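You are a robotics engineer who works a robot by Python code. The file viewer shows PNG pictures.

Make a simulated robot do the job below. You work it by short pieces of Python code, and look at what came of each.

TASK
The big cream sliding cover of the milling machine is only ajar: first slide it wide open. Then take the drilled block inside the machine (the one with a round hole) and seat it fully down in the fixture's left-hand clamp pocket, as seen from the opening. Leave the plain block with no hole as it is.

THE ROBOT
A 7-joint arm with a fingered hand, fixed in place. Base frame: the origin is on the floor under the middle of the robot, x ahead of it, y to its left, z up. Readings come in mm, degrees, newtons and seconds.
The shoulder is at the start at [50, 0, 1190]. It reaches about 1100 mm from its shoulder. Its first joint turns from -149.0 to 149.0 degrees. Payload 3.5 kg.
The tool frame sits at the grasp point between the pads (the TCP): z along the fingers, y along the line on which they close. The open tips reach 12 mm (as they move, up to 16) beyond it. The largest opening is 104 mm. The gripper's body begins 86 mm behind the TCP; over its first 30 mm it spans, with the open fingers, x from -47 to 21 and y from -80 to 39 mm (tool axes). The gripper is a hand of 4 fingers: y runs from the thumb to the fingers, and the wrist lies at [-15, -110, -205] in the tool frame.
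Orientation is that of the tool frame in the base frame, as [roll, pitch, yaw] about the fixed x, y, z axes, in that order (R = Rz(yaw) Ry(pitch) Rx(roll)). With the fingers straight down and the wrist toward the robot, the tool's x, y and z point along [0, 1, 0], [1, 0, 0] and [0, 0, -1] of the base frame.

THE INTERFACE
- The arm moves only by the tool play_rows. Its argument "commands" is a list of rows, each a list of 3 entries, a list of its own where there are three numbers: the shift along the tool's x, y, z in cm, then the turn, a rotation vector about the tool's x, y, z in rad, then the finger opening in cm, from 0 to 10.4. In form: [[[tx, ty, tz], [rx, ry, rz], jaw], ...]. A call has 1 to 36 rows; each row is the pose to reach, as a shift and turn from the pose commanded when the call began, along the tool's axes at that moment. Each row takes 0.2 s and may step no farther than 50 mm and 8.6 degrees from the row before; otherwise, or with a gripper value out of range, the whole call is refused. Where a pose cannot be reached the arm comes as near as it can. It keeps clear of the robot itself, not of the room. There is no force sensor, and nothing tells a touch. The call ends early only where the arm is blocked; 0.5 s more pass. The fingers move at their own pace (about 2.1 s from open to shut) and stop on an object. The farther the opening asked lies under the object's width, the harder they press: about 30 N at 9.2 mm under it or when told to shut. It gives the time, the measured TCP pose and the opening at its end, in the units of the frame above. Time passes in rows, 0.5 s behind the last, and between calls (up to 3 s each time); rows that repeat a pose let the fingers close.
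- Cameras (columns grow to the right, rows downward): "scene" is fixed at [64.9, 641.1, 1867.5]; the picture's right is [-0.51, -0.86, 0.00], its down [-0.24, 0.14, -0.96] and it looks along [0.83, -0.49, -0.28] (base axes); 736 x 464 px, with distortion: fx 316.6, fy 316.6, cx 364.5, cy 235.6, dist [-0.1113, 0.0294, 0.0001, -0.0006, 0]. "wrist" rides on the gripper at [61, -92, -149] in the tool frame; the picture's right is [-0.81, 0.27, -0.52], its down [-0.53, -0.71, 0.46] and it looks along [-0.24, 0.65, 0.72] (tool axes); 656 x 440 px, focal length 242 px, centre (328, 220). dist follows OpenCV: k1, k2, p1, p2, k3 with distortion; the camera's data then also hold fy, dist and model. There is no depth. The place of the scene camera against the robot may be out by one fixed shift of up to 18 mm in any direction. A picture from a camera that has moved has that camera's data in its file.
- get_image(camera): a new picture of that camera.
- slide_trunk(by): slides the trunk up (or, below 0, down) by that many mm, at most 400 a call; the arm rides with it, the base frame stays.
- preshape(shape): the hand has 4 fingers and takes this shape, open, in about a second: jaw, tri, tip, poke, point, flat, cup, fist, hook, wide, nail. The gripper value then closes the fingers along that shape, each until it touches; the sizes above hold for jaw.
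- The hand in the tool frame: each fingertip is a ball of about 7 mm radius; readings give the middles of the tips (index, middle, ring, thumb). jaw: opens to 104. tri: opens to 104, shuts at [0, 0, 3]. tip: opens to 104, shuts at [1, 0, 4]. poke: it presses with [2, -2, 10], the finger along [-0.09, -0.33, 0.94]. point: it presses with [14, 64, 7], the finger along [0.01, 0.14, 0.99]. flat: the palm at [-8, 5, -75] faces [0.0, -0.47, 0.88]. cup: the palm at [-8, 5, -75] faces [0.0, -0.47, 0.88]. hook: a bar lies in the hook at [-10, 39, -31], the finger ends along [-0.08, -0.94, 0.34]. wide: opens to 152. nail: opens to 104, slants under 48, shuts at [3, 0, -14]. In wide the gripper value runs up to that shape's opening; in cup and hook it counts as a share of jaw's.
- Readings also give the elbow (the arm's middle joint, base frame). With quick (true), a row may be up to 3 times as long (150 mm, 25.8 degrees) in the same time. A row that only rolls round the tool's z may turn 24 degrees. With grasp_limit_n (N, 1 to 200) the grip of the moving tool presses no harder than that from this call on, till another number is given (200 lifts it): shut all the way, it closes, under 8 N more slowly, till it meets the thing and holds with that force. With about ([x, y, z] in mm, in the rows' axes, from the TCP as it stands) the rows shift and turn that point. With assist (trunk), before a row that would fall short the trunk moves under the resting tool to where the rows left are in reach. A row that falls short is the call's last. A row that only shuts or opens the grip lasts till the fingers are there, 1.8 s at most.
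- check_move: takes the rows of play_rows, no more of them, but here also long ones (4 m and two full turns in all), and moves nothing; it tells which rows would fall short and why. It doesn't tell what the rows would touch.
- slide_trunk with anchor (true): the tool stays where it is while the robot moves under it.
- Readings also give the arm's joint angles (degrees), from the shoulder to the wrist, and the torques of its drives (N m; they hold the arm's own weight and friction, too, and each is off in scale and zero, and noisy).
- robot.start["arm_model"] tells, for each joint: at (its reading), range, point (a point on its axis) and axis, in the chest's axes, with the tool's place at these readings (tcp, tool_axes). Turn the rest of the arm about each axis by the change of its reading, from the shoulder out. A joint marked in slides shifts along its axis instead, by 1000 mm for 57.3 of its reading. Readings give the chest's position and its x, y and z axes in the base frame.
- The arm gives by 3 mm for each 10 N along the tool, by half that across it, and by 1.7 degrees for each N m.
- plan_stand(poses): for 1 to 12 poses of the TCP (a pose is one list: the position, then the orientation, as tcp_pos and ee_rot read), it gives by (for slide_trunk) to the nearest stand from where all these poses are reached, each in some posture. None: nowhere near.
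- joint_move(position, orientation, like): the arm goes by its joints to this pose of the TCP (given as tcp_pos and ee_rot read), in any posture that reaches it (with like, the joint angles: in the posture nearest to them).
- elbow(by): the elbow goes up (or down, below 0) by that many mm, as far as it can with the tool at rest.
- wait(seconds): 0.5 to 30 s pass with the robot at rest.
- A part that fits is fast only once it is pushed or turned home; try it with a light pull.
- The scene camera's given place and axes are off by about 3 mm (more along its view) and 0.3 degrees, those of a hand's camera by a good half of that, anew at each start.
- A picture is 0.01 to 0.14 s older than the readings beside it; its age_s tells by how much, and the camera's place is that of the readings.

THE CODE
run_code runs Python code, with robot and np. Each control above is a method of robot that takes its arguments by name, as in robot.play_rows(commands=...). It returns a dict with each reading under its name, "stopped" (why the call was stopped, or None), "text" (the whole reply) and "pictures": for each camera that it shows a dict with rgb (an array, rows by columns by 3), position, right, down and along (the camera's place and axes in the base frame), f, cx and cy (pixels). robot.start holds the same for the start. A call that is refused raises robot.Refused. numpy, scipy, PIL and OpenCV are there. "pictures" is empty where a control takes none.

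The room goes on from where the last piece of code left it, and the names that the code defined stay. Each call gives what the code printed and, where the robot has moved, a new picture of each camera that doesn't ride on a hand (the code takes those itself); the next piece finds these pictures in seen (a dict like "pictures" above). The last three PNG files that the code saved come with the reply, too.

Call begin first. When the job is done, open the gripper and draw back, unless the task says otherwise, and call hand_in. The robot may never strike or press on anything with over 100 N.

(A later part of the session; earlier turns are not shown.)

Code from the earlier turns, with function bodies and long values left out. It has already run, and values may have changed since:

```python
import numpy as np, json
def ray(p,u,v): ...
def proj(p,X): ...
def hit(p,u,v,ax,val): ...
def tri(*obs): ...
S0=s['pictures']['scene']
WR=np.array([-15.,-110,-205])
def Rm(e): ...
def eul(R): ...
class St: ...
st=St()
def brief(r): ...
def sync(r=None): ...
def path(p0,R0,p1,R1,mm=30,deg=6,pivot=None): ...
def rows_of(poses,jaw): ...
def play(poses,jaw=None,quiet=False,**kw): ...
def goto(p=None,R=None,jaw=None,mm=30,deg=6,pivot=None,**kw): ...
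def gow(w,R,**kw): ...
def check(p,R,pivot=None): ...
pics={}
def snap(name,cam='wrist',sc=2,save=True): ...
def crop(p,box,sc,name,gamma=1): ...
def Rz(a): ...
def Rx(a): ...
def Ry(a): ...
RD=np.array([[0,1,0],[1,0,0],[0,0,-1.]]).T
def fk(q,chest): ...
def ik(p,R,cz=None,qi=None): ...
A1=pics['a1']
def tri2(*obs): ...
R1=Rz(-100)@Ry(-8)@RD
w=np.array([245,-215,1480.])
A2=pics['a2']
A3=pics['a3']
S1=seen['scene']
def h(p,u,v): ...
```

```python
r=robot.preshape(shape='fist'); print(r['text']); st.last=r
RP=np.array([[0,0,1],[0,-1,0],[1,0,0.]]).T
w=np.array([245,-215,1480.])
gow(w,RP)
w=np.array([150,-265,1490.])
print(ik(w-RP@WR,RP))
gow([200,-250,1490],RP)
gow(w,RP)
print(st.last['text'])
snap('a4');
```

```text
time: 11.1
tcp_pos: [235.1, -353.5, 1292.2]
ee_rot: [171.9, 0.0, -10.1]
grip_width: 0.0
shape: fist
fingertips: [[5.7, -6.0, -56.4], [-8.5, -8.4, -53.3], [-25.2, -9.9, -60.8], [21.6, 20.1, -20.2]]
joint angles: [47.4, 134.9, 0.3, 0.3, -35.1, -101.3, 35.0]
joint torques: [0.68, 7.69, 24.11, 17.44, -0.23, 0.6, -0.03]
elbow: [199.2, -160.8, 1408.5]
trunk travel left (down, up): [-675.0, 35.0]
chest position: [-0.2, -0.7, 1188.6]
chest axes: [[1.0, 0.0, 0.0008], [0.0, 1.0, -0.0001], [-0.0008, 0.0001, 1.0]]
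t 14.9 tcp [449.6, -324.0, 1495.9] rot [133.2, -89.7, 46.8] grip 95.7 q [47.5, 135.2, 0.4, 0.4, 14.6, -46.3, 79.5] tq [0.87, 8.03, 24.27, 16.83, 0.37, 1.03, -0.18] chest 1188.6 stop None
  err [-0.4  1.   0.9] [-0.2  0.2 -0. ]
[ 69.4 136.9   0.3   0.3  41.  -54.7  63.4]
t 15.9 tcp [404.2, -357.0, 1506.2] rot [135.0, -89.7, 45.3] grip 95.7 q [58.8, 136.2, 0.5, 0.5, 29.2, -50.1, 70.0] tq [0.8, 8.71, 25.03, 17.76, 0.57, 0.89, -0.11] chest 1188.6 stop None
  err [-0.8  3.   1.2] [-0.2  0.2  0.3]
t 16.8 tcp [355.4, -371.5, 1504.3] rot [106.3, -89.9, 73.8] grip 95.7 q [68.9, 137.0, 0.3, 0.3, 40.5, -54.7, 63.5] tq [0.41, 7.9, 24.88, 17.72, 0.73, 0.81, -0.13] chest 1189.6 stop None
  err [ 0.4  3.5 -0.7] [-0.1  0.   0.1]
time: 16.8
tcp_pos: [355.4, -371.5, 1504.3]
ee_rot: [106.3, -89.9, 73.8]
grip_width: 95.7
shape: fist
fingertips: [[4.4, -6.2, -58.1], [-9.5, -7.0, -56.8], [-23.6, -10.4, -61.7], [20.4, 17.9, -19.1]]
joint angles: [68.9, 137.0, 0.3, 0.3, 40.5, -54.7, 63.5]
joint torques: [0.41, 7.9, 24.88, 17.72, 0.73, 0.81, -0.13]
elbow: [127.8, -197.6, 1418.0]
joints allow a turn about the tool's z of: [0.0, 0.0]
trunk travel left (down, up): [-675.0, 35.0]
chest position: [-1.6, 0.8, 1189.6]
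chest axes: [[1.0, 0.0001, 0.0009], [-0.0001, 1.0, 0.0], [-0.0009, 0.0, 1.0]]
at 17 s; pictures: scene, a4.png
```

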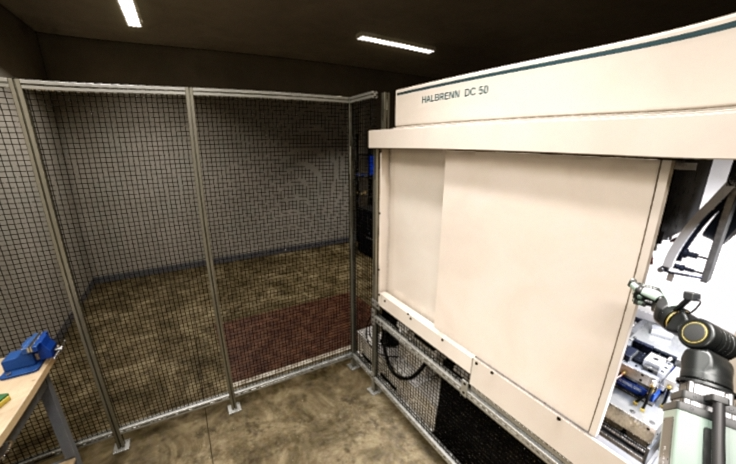

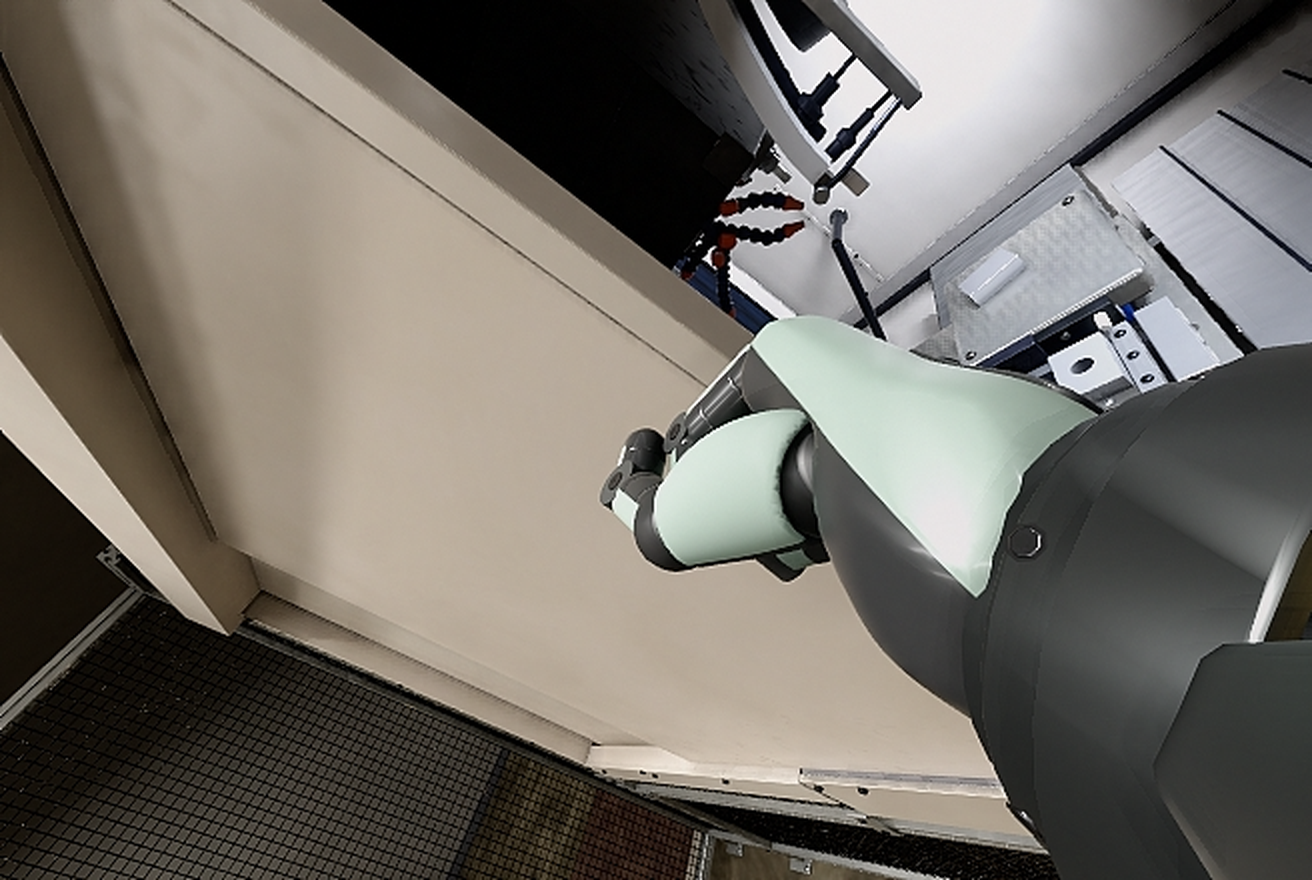

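```python
A4=pics['a4']
print(A4['position'])
for u,v in [(252,3),(745,350),(325,3),(755,335),(175,3),(700,383)]:
    print((u,v),hit(*h(A4,u,v),0,333.4),hit(*h(A4,u,v),1,-465))
print('hole',tri(h(A3,544,256),h(A4,1083,366)))
print('screw back right',tri(h(A3,612,191),h(A4,1068,201)))
print('end', hit(*h(A4,592,745),1,-470),hit(*h(A4,258,590),1,-490),hit(*h(A4,215,540),1,-468),hit(*h(A4,680,757),1,-468))
crop(A4,(440,60,656,220),6,'c2')
crop(A4,(200,0,460,200),5,'c1',0.7)
```

```text
[ 205.7 -281.1 1566. ]
(252, 3) [ 333.4 -461.5 1722.8] [ 335.9 -465.  1725.8]
(745, 350) [ 333.4 -474.9 1497.9] [ 326.9 -465.  1501.4]
(325, 3) [ 333.4 -490.5 1717.8] [ 317.8 -465.  1699.3]
(755, 335) [ 333.4 -490.9 1494.6] [ 317.6 -465.  1503.5]
(175, 3) [ 333.4 -436.8 1727. ] [ 356.6 -465.  1756.2]
(700, 383) [ 333.4 -435.1 1514.5] [ 358.2 -465.  1504.5]
hole (array([ 307.3, -793.2, 1117.2]), array([0.5, 0.5]))
screw back right (array([  248.6, -1172.2,  1083.8]), array([0.7, 0.7]))
end [1501.5 -470.   999.9] [1596.3 -490.  1844.5] [1198.3 -468.  1862.8] [1184.9 -468.   944.9]
at 17 s; pictures: c2.png, c1.png
```

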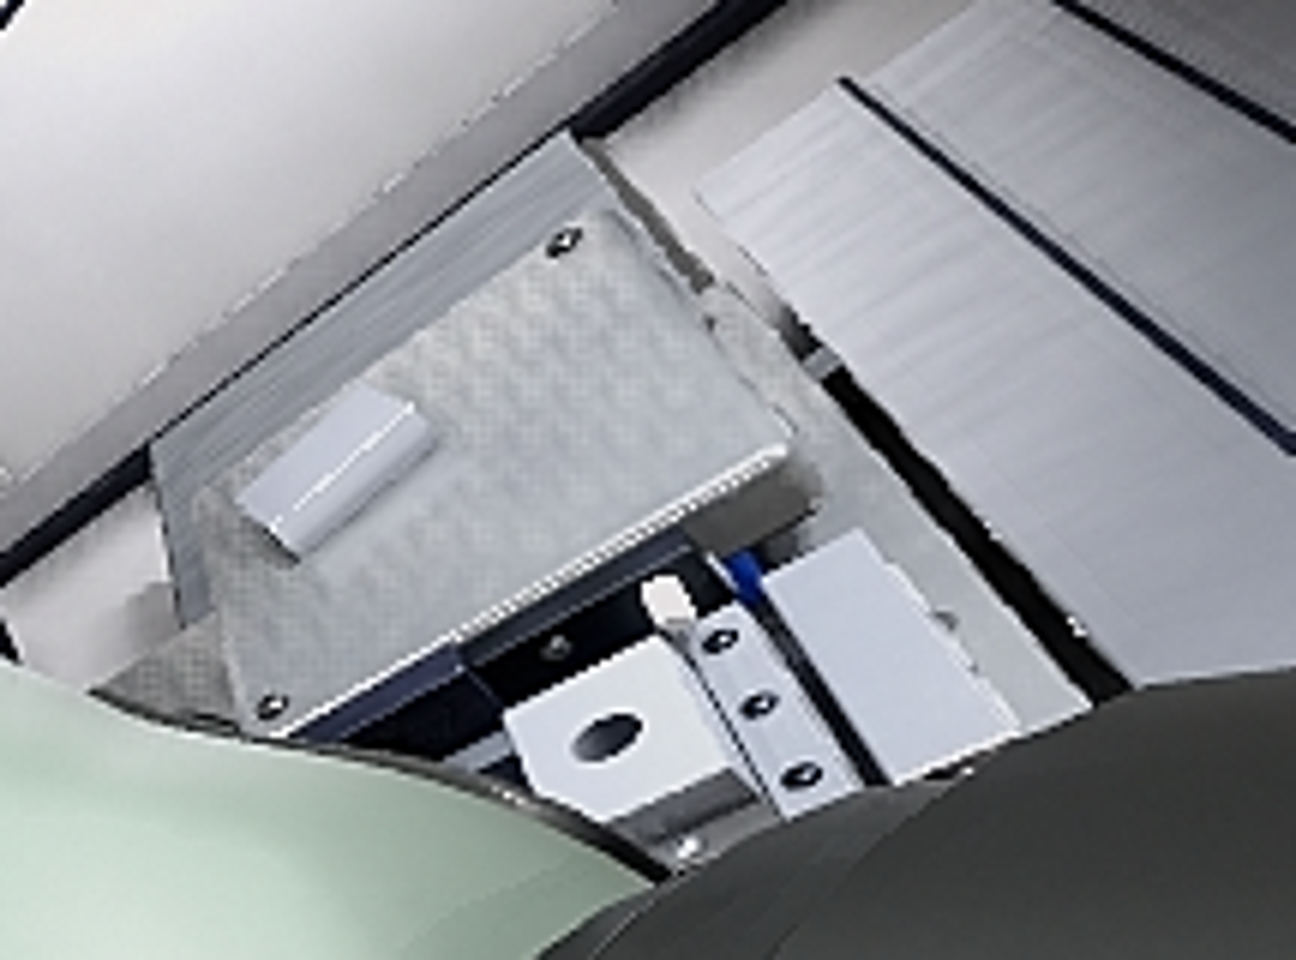

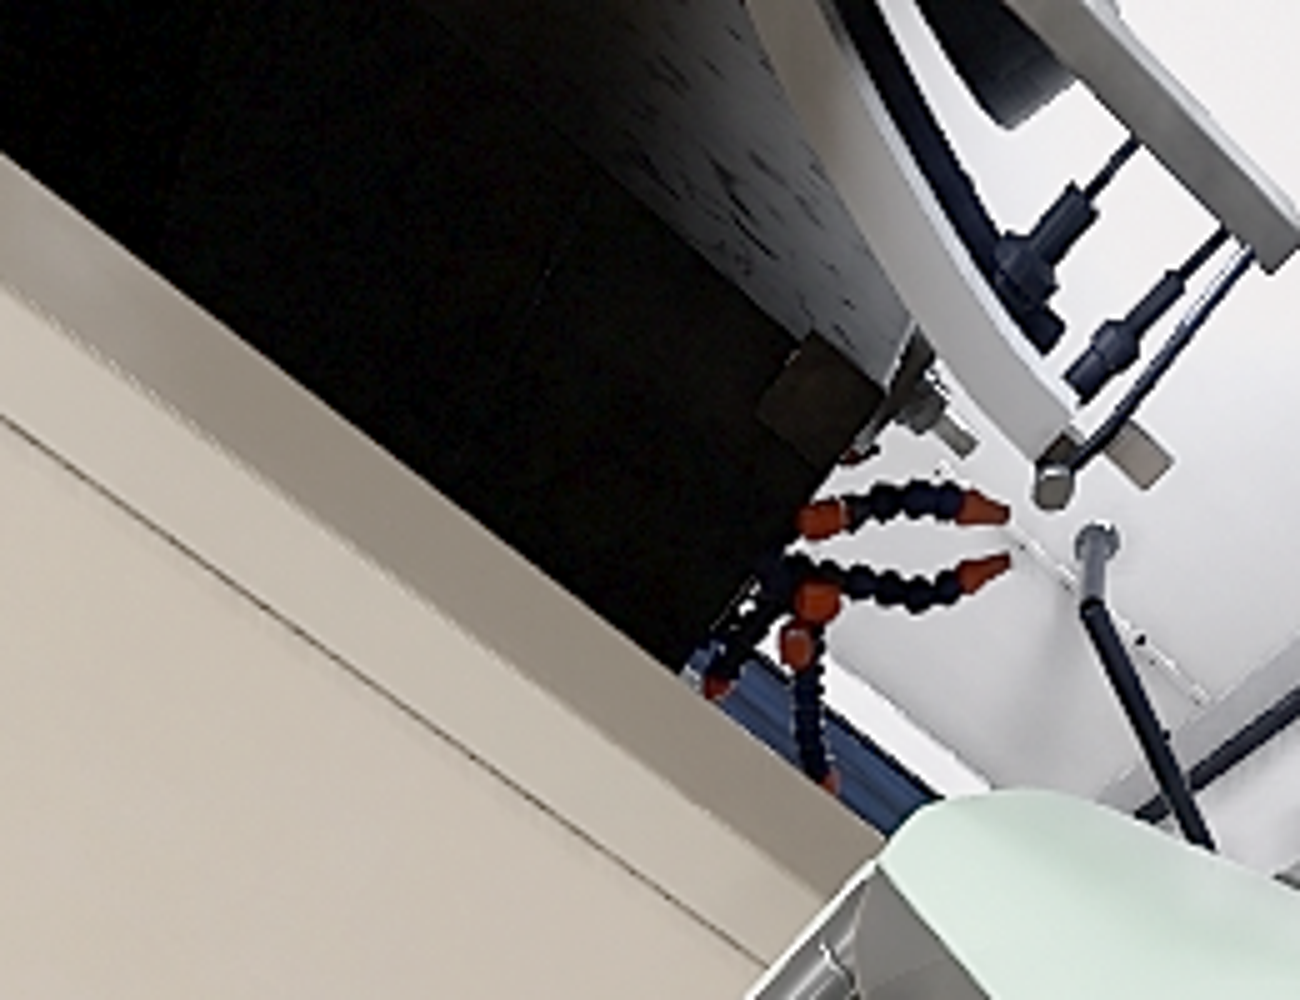

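```python
RF=Rz(-28)@RP
gow([150,-275,1490],RF)
r=robot.preshape(shape='flat'); print(r['text']); st.last=r
def tips(r=None):
    r=r or st.last
    return np.array(r['fingertips'])@Rm(r['ee_rot']).T+np.array(r['tcp_pos'])
print(tips(), st.p+st.R@np.array([-8,5,-75.]))
snap('a5');
```

```text
t 18.3 tcp [279.5, -467.0, 1505.6] rot [179.9, -89.9, -27.9] grip 95.7 q [69.8, 136.0, 0.5, 0.5, 6.8, -46.3, 85.1] tq [-0.2, 8.83, 24.71, 17.34, 0.25, 1.05, -0.1] chest 1189.6 stop None
  err [0.1 1.4 0.6] [0.  0.1 0. ]
time: 19.2
tcp_pos: [279.3, -467.1, 1505.5]
ee_rot: [-140.4, -89.8, -67.7]
grip_width: 95.7
shape: flat
fingertips: [[11.5, 89.6, -18.7], [-11.3, 102.9, -15.7], [-33.1, 90.0, -15.2], [43.1, 55.4, -46.4]]
joint angles: [69.7, 136.0, 0.5, 0.5, 6.5, -46.3, 85.3]
joint torques: [0.06, 8.77, 24.88, 16.99, 0.13, 0.95, -0.15]
elbow: [127.6, -205.1, 1422.0]
trunk travel left (down, up): [-675.0, 35.0]
chest position: [-1.7, 0.7, 1189.6]
chest axes: [[1.0, 0.0, 0.001], [0.0, 1.0, 0.0001], [-0.001, -0.0001, 1.0]]
[[ 220.6 -537.4 1516.9]
 [ 217.  -550.4 1494. ]
 [ 223.5 -539.2 1472.2]
 [ 212.3 -494.3 1548.6]] [ 210.8 -437.6 1497. ]
at 19 s; pictures: scene, a5.png
```

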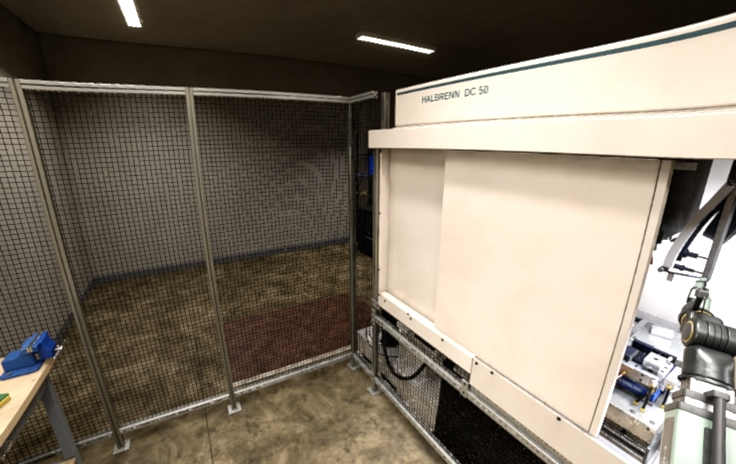

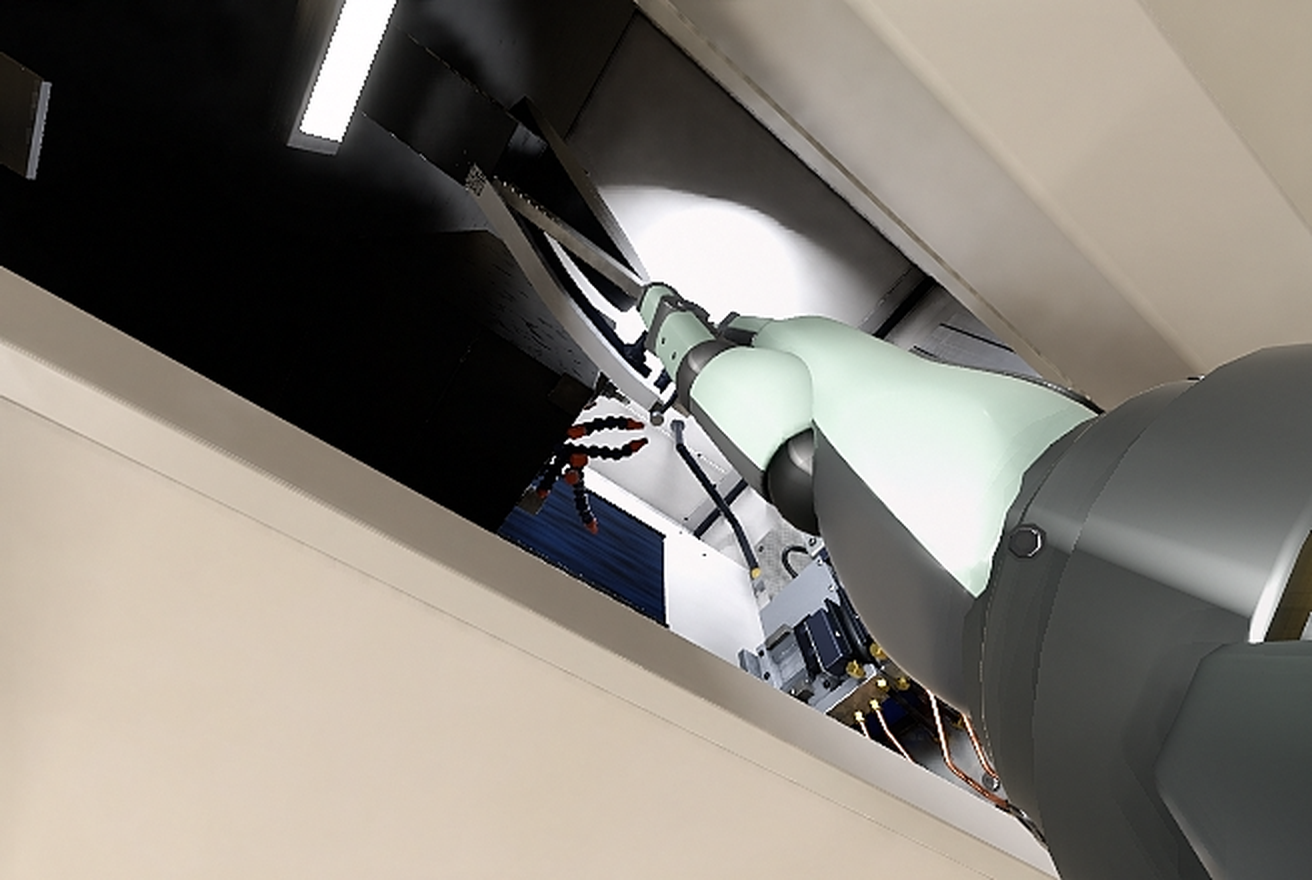

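```python
A5=pics['a5']
print('nozzle',tri(h(A4,802,205),h(A5,643,425)),tri(h(A4,803,225),h(A5,647,441)))
print('box',tri(h(A4,726,132),h(A5,566,374)))
print('tool changer',tri(h(A4,822,192),h(A5,656,417)))
print('edge front',tri2(h(A3,590,3),h(A5,5,343),h(A4,252,3),h(A2,972,3)))
print('edge back',tri2(h(A5,5,268),h(A5,1045,845),h(A4,325,3),h(A4,755,335)))
goto(st.p+[0,-28,0])
goto(st.p+[85,0,0],mm=20)
for i in range(4):
    goto(st.p+[15,0,0],mm=5)
snap('a6');
```

```text
nozzle (array([  471.3, -1100.5,  1393.2]), array([0.6, 0.6])) (array([  492.6, -1100.8,  1369.5]), array([0.7, 0.7]))
box (array([ 421. , -959.5, 1554.5]), array([0.8, 0.8]))
tool changer (array([ 395.2, -945.9, 1418.9]), array([0.3, 0.3]))
edge front (array([ 335.2, -463.4]), array([0.2, 0.5, 0.4, 0.2]))
edge back (array([ 322.2, -472.6]), array([2.6, 2.2, 0.3, 0.1]))
t 20.0 tcp [278.7, -494.0, 1504.3] rot [179.9, -89.9, -27.9] grip 95.7 q [71.6, 133.4, 1.0, 1.0, 9.8, -43.8, 82.8] tq [0.47, 8.65, 23.54, 17.35, 0.15, 1.13, -0.15] chest 1189.6 stop None
  err [-0.7  2.4 -0.7] [0.  0.1 0. ]
t 21.7 tcp [364.5, -495.6, 1505.6] rot [-140.4, -89.8, -67.7] grip 95.7 q [58.2, 130.4, 1.9, 1.9, -10.4, -40.9, 97.8] tq [0.11, 11.16, 22.35, 15.23, 0.17, 0.98, -0.23] chest 1189.6 stop None
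  err [0.1 0.8 0.6] [ 0.2  0.1 -0.1]
t 22.8 tcp [379.1, -496.9, 1503.9] rot [179.9, -89.9, -28.0] grip 95.7 q [56.4, 129.6, 2.0, 2.0, -13.4, -40.4, 100.1] tq [-0.28, 10.2, 22.18, 15.91, -0.12, 1.11, -0.12] chest 1189.6 stop None
  err [-0.3 -0.5 -1.1] [ 0.   0.1 -0.1]
t 23.7 tcp [391.9, -496.9, 1505.7] rot [-140.4, -89.8, -67.7] grip 95.7 q [54.7, 129.1, 2.2, 2.2, -16.1, -40.2, 102.3] tq [-1.07, 10.29, 22.54, 16.33, 0.15, 1.15, -0.22] chest 1189.6 stop None
  err [-2.5 -0.5  0.7] [ 0.2  0.1 -0.1]
t 25.0 tcp [401.4, -496.3, 1505.0] rot [-34.9, -89.2, -172.1] grip 95.7 q [53.5, 128.5, 2.3, 2.3, -16.6, -39.5, 103.5] tq [-10.93, 7.57, 27.98, 22.07, 1.91, 1.73, -0.92] chest 1189.1 stop None
  err [-8.   0.1  0. ] [ 0.1 -0.8  1. ]
t 26.3 tcp [414.4, -494.5, 1505.3] rot [-47.7, -89.4, -159.5] grip 95.7 q [51.7, 128.0, 2.6, 2.6, -19.7, -39.8, 105.7] tq [-11.7, 6.77, 28.65, 22.28, 1.79, 1.51, -0.93] chest 1189.0 stop None
  err [-10.    1.9   0.3] [ 0.2 -0.6  0.8]
at 26 s; pictures: scene, a6.png
```

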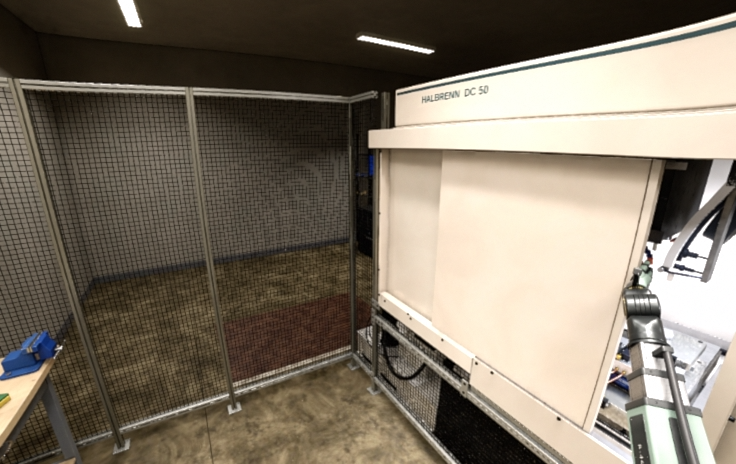

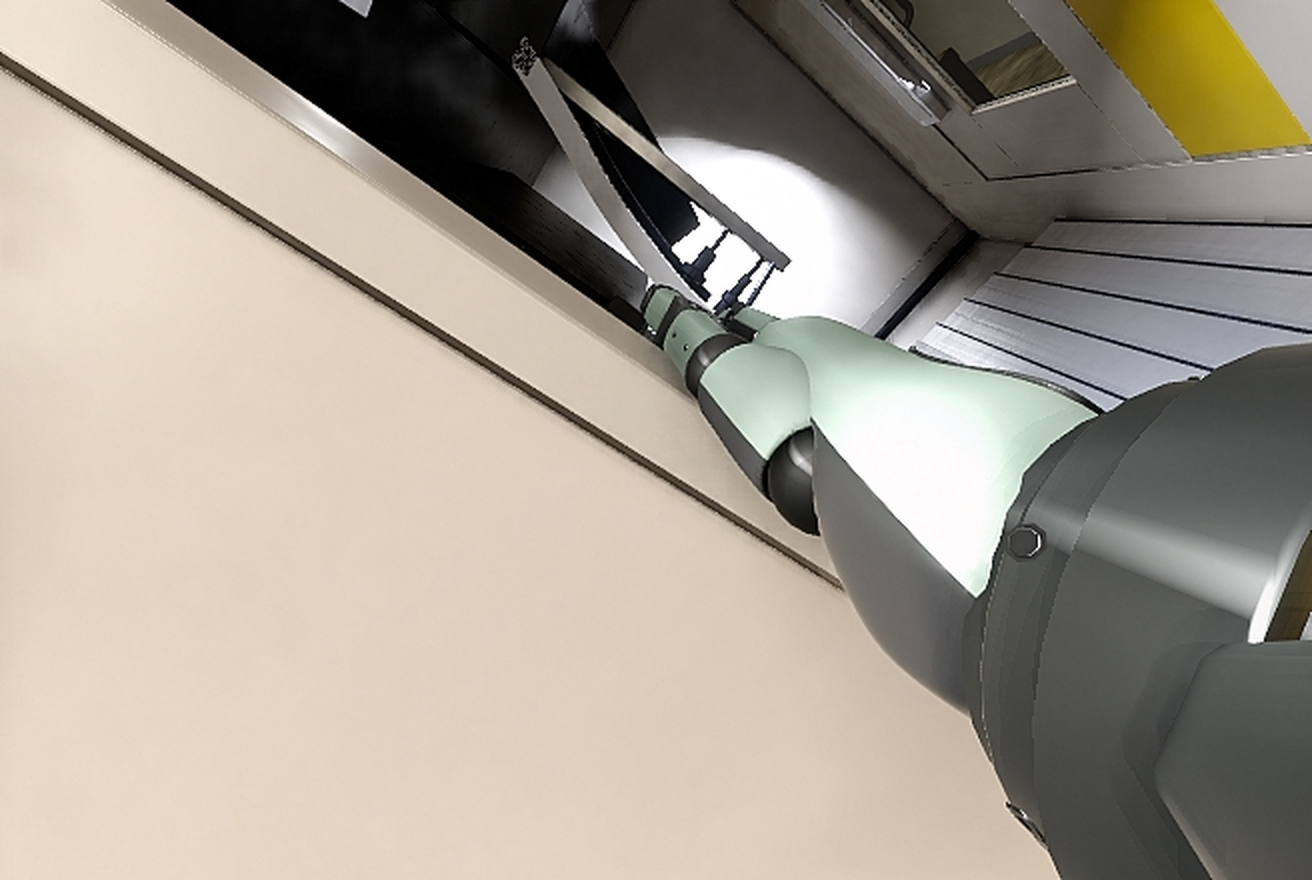

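```python
for i in range(4):
    r=goto(st.p+[60,0,0],mm=10)
    if r['stopped'] or abs(r['joint torques'][0])>20: break
print(r['fingertips'])
snap('a7');
```

```text
t 28.0 tcp [474.8, -495.4, 1506.5] rot [-52.7, -89.5, -154.6] grip 95.7 q [45.3, 125.2, 3.5, 3.5, -30.8, -39.3, 115.1] tq [-10.75, 6.05, 27.64, 22.22, 1.47, 1.5, -0.83] chest 1189.8 stop None
  err [-9.6  1.   1.5] [ 0.2 -0.5  0.7]
t 29.9 tcp [534.8, -496.0, 1506.5] rot [-27.7, -88.9, -179.6] grip 95.7 q [40.2, 122.5, 4.5, 4.5, -40.1, -39.2, 123.7] tq [-10.34, 9.9, 30.22, 24.91, 0.89, 2.35, -0.85] chest 1189.8 stop None
  err [-9.6  0.4  1.5] [ 0.  -1.1  0.7]
t 31.8 tcp [593.5, -496.6, 1506.6] rot [-27.7, -88.9, -179.6] grip 95.7 q [36.0, 120.0, 5.6, 5.6, -47.6, -40.1, 130.5] tq [-9.6, 9.8, 29.2, 24.57, 0.97, 2.3, -0.77] chest 1189.8 stop None
  err [-10.9  -0.2   1.6] [ 0.  -1.1  0.7]
t 33.6 tcp [653.9, -497.2, 1506.5] rot [-21.5, -89.0, 174.0] grip 95.7 q [32.4, 117.7, 6.9, 6.9, -53.9, -41.1, 136.5] tq [-9.29, 12.2, 31.68, 27.19, 0.55, 2.87, -0.86] chest 1189.8 stop None
  err [-10.5  -0.8   1.5] [-0.1 -1.   0.5]
[[11.7, 96.1, -24.2], [-11.3, 106.0, -19.4], [-32.7, 96.1, -24.2], [40.4, 57.5, -47.9]]
at 34 s; pictures: scene, a7.png
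```

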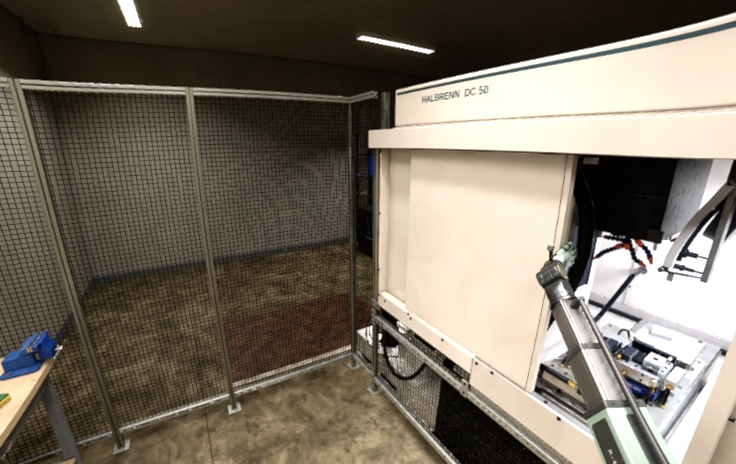

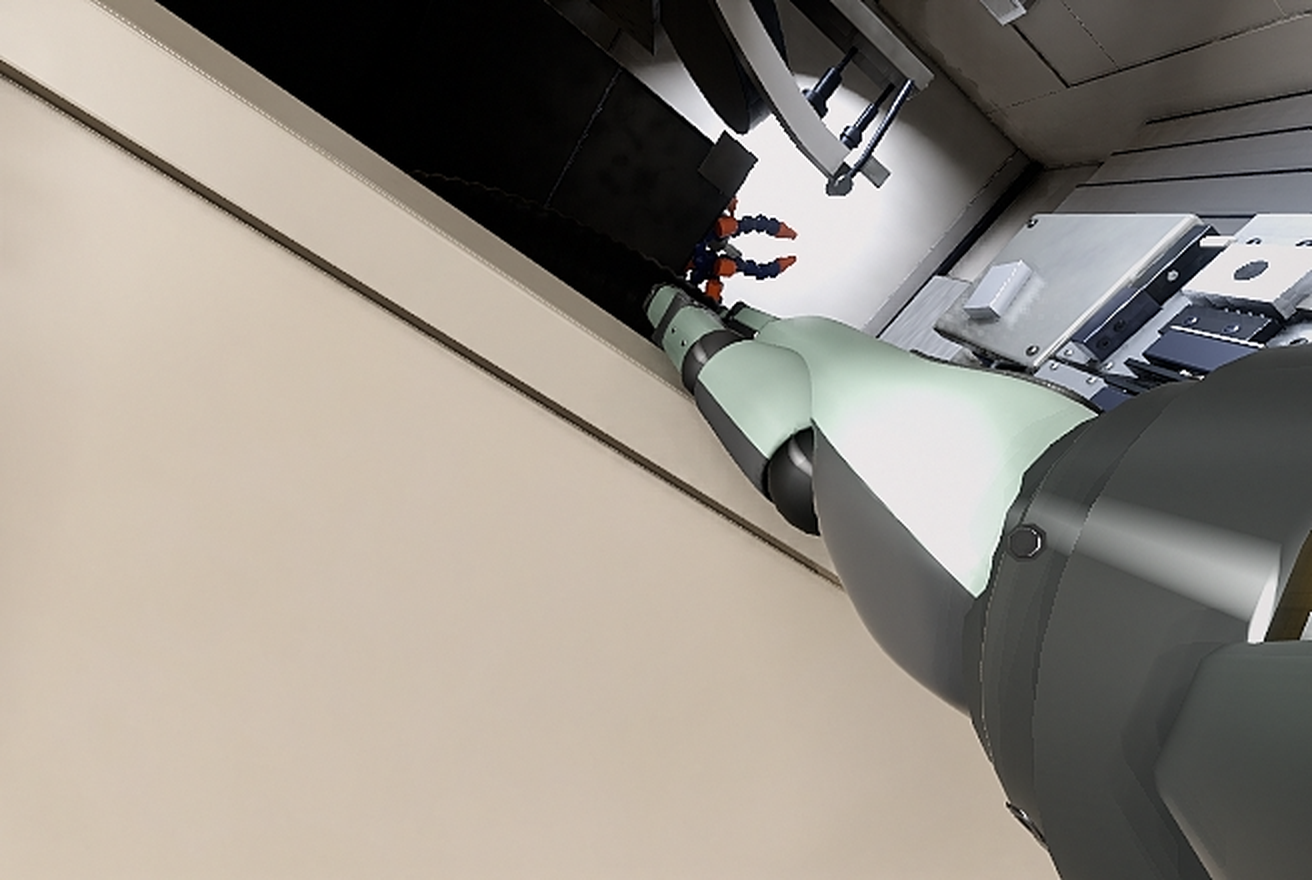

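```python
pP=st.p.copy()
goto(st.p+[-120,0,0],mm=25)
snap('a8')
goto(st.p+[-100,-110,0],mm=25)
snap('a9')
crop(pics['a8'],(0,0,656,440),2,'a8',0.55);crop(pics['a9'],(0,0,656,440),2,'a9',0.55)
```

```text
t 35.2 tcp [544.6, -496.0, 1506.4] rot [86.2, -89.9, 65.7] grip 95.7 q [39.5, 122.6, 4.6, 4.6, -41.5, -40.5, 123.8] tq [-0.12, 13.71, 18.56, 12.49, -0.4, 0.76, -0.17] chest 1189.8 stop None
  err [0.2 0.4 1.4] [-0.1  0.  -0.1]
t 37.0 tcp [444.6, -604.8, 1506.7] rot [86.2, -89.9, 65.8] grip 95.7 q [57.0, 121.7, 5.0, 5.0, -14.6, -32.6, 102.2] tq [0.76, 13.87, 18.08, 12.88, -0.04, 1.05, -0.14] chest 1189.8 stop None
  err [0.2 1.6 1.7] [-0.1  0.   0. ]
at 37 s; pictures: scene, a8.png, a9.png
```

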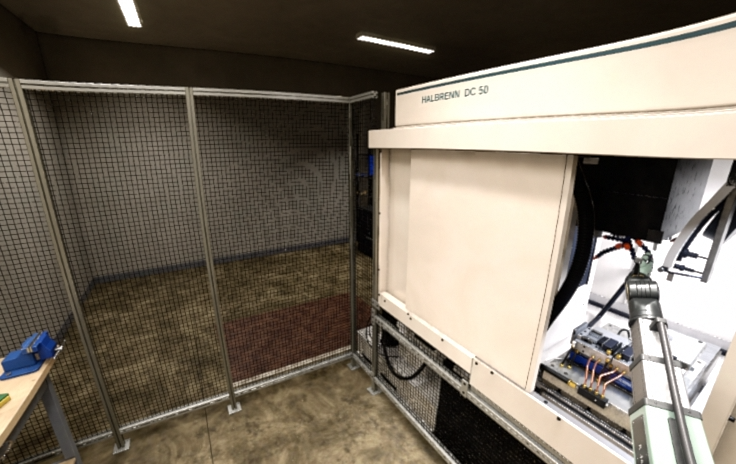

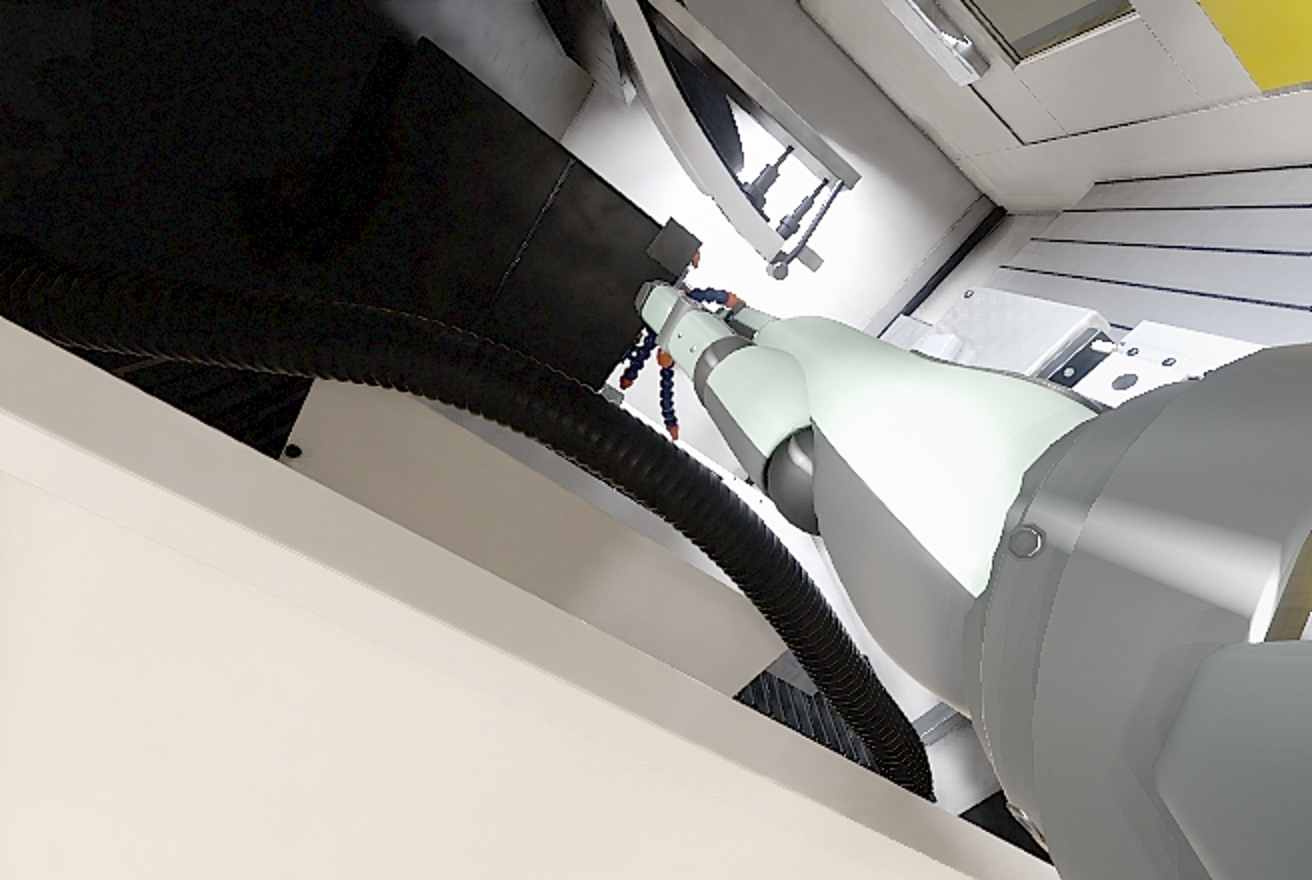

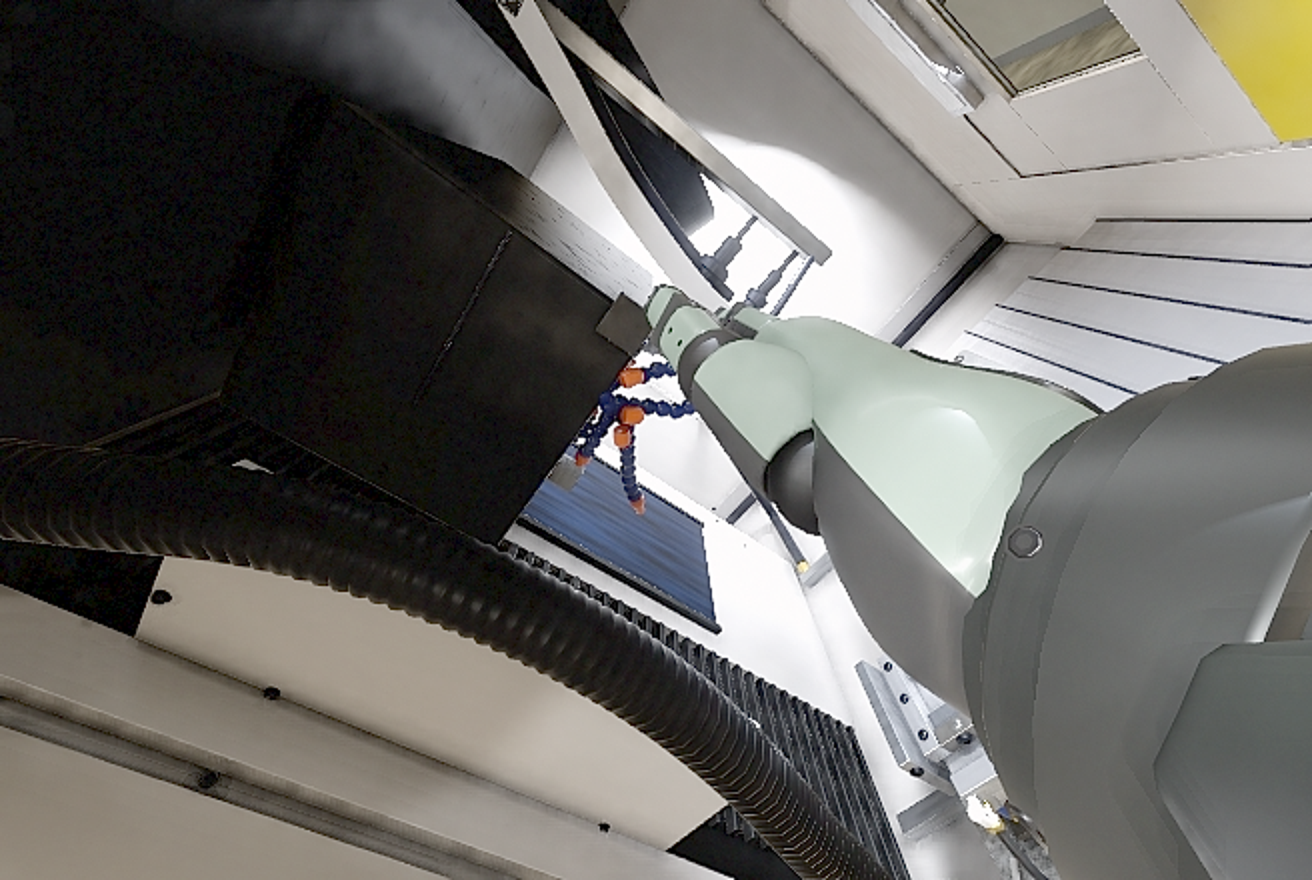

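```python
A8=pics['a8'];A9=pics['a9'];S1=seen['scene']
print(A8['position'],A9['position'])
print('screw',tri(h(A8,293,452),h(A9,161,597)))
for nm,(u,v) in dict(a=(5,590),b=(700,872),c=(5,680),d=(470,872),e=(205,778),f=(5,730),g=(400,875),s2=(271,693)).items():
    print(nm,hit(*h(A9,u,v),0,900),hit(*h(A9,u,v),1,-500))
print('door edge a8',hit(*h(A8,5,410),1,-463),hit(*h(A8,980,872),1,-463))
# hose: intersect centre lines
def curve(p,pts):
    pts=np.array(pts,float);t=np.linspace(0,len(pts)-1,200)
    return [ray(*h(p,np.interp(x,range(len(pts)),pts[:,0]),np.interp(x,range(len(pts)),pts[:,1]))) for x in t]
c9=curve(A9,[(0,490),(200,515),(400,570),(550,640),(700,725),(800,815),(850,875)])
for u,v in [(300,335),(450,372),(600,440),(720,520),(820,640),(900,765)]:
    o,d=ray(*h(A8,u,v));best=None
    for o2,d2 in c9:
        n=np.cross(d,d2);e=abs((o2-o)@n)/np.linalg.norm(n)
        t=np.linalg.lstsq(np.c_[d,-d2],o2-o,rcond=None)[0]
        if best is None or e<best[0]: best=(e,o+d*t[0])
    print('hose',best)
for u,v in [(408,160),(405,300),(389,160),(388,290),(380,160),(379,290)]: print((u,v),hit(S1,u,v,1,-480),hit(S1,u,v,1,-510))
crop(S1,(350,130,450,330),6,'c1')
crop(S1,(520,290,736,464),6,'c2')
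```

```text
[ 455.9 -345.4 1567.3] [ 356.2 -454.2 1566.8]
screw (array([ 824.2, -761. , 1729.5]), array([0.2, 0.2]))
a [ 900.  -766.1 1838.9] [ 436.  -500.  1606.7]
b [ 900.  -763.  1107.3] [ 436.9 -500.  1498.6]
c [ 900.  -709.2 1777.8] [ 453.9 -500.  1604.7]
d [ 900.  -692.3 1384. ] [ 460.8 -500.  1531.6]
e [ 900.  -693.4 1620. ] [ 460.3 -500.  1577. ]
f [ 900.  -681.9 1748.4] [ 465.6 -500.  1603.3]
g [ 900.  -674.9 1443.7] [ 469.  -500.  1541.3]
s2 [ 900.  -769.1 1621.7] [ 435.3 -500.  1574.8]
door edge a8 [ 592.  -463.  1677.8] [ 587.7 -463.  1289.9]
hose (np.float64(1.0230861713667727), array([ 675.7, -705.7, 1735.9]))
hose (np.float64(1.1782214775851276), array([ 634.3, -702.1, 1632.1]))
hose (np.float64(1.6427776454807563), array([ 613. , -697.8, 1509. ]))
hose (np.float64(0.8884069335816493), array([ 614.6, -695.2, 1384.2]))
hose (np.float64(0.47097642912249343), array([ 682.1, -722. , 1189. ]))
hose (np.float64(34.34580221518158), array([ 800.3, -749.7,  916.3]))
(408, 160) [1481.1 -480.  1786.9] [1519.  -510.  1784.7]
(405, 300) [1459.7 -480.   937.6] [1497.  -510.   912.7]
(389, 160) [1664.7 -480.  1779.1] [1707.5 -510.  1776.7]
(388, 290) [1645.4 -480.   929.3] [1687.7 -510.   904.2]
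(380, 160) [1763.2 -480.  1775. ] [1808.6 -510.  1772.6]
(379, 290) [1754.5 -480.   883.9] [1799.7 -510.   857.5]
at 37 s; pictures: c1.png, c2.png
```

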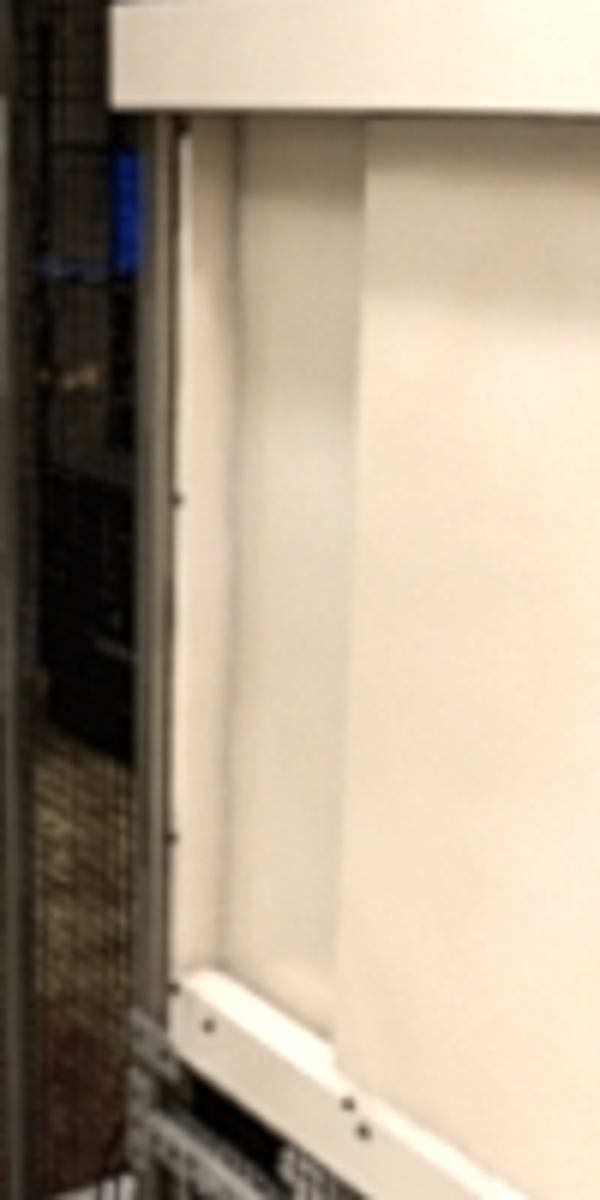

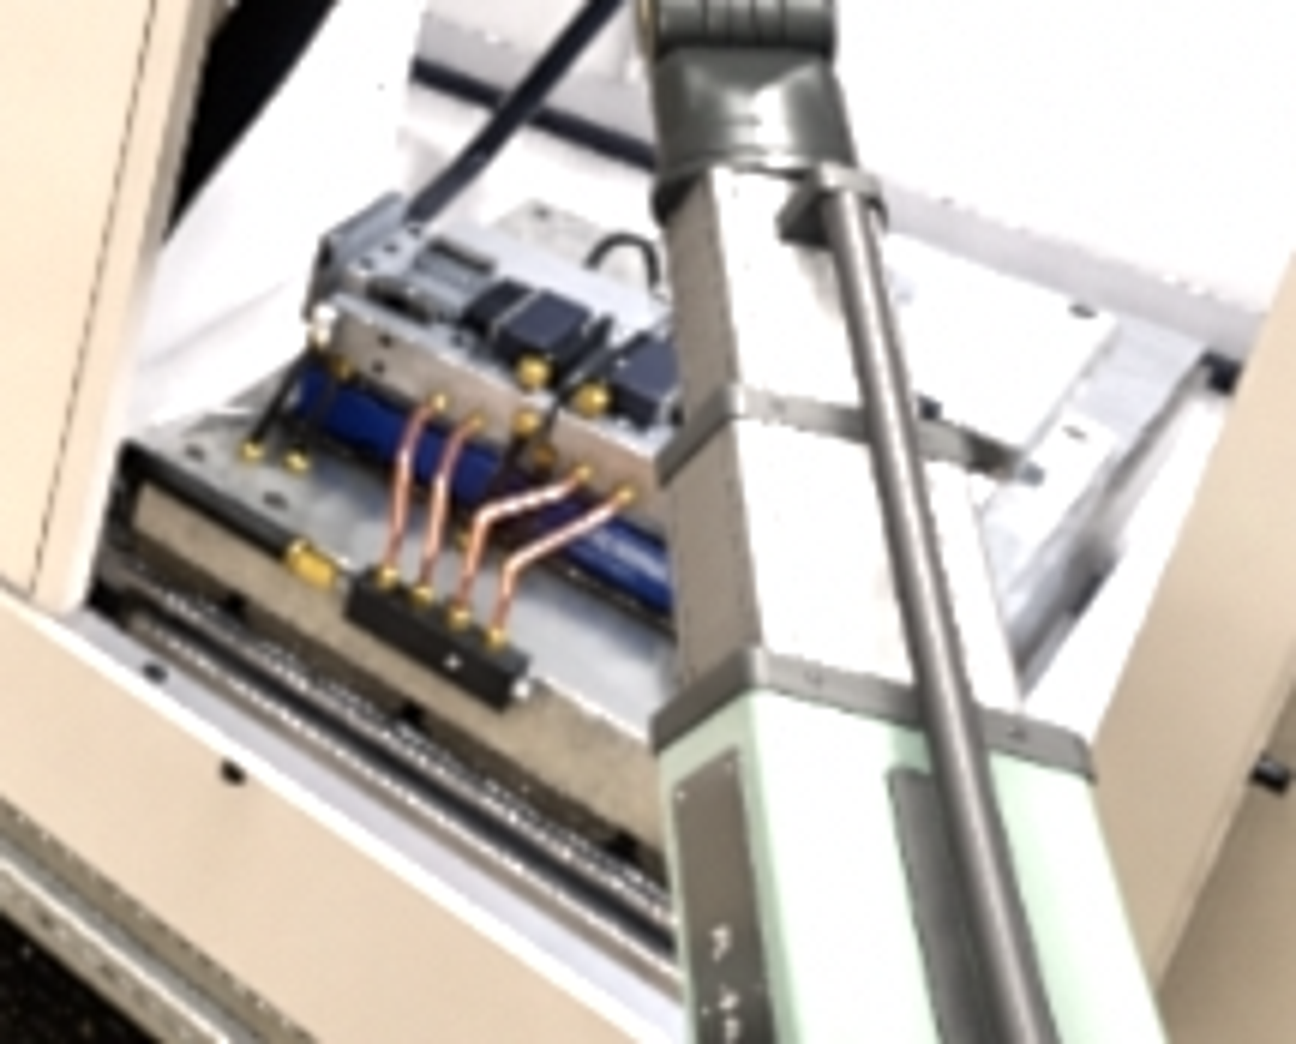

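```python
goto(pP+[-150,0,0],mm=25)
goto(pP+[-25,0,0],mm=20)
goto(pP+[20,0,0],mm=7)
for i in range(5):
    r=goto(st.p+[15,0,0],mm=5)
    if r['stopped'] or st.p[0]-r['tcp_pos'][0]>15: break
snap('a10');
```

```text
t 38.8 tcp [515.7, -498.0, 1507.8] rot [75.9, -90.0, 75.9] grip 95.7 q [41.8, 123.7, 4.2, 4.2, -37.7, -40.2, 120.5] tq [0.61, 13.06, 19.01, 13.61, -0.21, 1.0, -0.18] chest 1189.8 stop None
  err [ 1.3 -1.6  2.8] [-0.   0.  -0.2]
t 40.9 tcp [642.3, -496.0, 1504.3] rot [86.2, -89.9, 65.7] grip 95.7 q [33.1, 118.4, 6.6, 6.6, -52.6, -41.8, 134.2] tq [0.56, 15.71, 16.14, 11.56, -0.31, 0.84, -0.26] chest 1189.8 stop None
  err [ 2.9  0.4 -0.7] [-0.1  0.  -0.1]
t 42.8 tcp [674.3, -496.2, 1507.8] rot [-39.3, -89.4, -168.1] grip 95.7 q [31.3, 117.2, 7.3, 7.3, -55.1, -41.8, 137.2] tq [-10.61, 9.1, 29.17, 24.76, 1.07, 2.56, -0.84] chest 1188.8 stop None
  err [-10.1   0.2   2.8] [ 0.1 -0.6  0.6]
t 43.9 tcp [690.3, -496.9, 1506.7] rot [-27.3, -89.0, 179.9] grip 95.7 q [30.7, 116.6, 7.6, 7.6, -56.6, -41.7, 139.1] tq [-10.36, 11.29, 31.49, 27.24, 0.74, 2.97, -0.91] chest 1188.8 stop None
  err [-9.1 -0.5  1.7] [-0.  -1.   0.6]
t 45.0 tcp [704.3, -495.5, 1505.9] rot [-27.2, -89.0, 179.8] grip 95.7 q [29.9, 116.1, 7.9, 7.9, -57.6, -42.0, 139.9] tq [-11.49, 11.64, 30.3, 25.83, 0.85, 2.97, -0.92] chest 1188.8 stop None
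  err [-10.1   0.9   0.9] [-0.  -1.   0.6]
t 46.3 tcp [719.3, -496.8, 1506.5] rot [-34.3, -89.1, -173.3] grip 95.7 q [29.3, 115.6, 8.3, 8.3, -58.7, -42.4, 141.1] tq [-10.7, 12.33, 31.81, 27.42, 0.61, 3.27, -0.93] chest 1188.7 stop None
  err [-10.1  -0.4   1.5] [ 0.1 -0.9  0.4]
t 47.6 tcp [734.6, -498.5, 1505.5] rot [-25.6, -88.6, 178.1] grip 95.7 q [28.6, 115.0, 8.6, 8.6, -60.2, -42.4, 142.8] tq [-10.24, 14.98, 32.56, 28.41, 0.06, 3.39, -0.96] chest 1188.7 stop None
  err [-9.8 -2.1  0.5] [-0.1 -1.4  0.5]
t 48.8 tcp [749.7, -496.6, 1507.3] rot [-22.7, -89.1, 175.3] grip 95.7 q [27.9, 114.7, 9.0, 9.0, -61.0, -42.9, 143.3] tq [-9.84, 13.5, 31.69, 27.68, 0.43, 3.21, -0.8] chest 1188.7 stop None
  err [-9.7 -0.2  2.3] [-0.1 -0.9  0.6]
at 49 s; pictures: scene, a10.png
```

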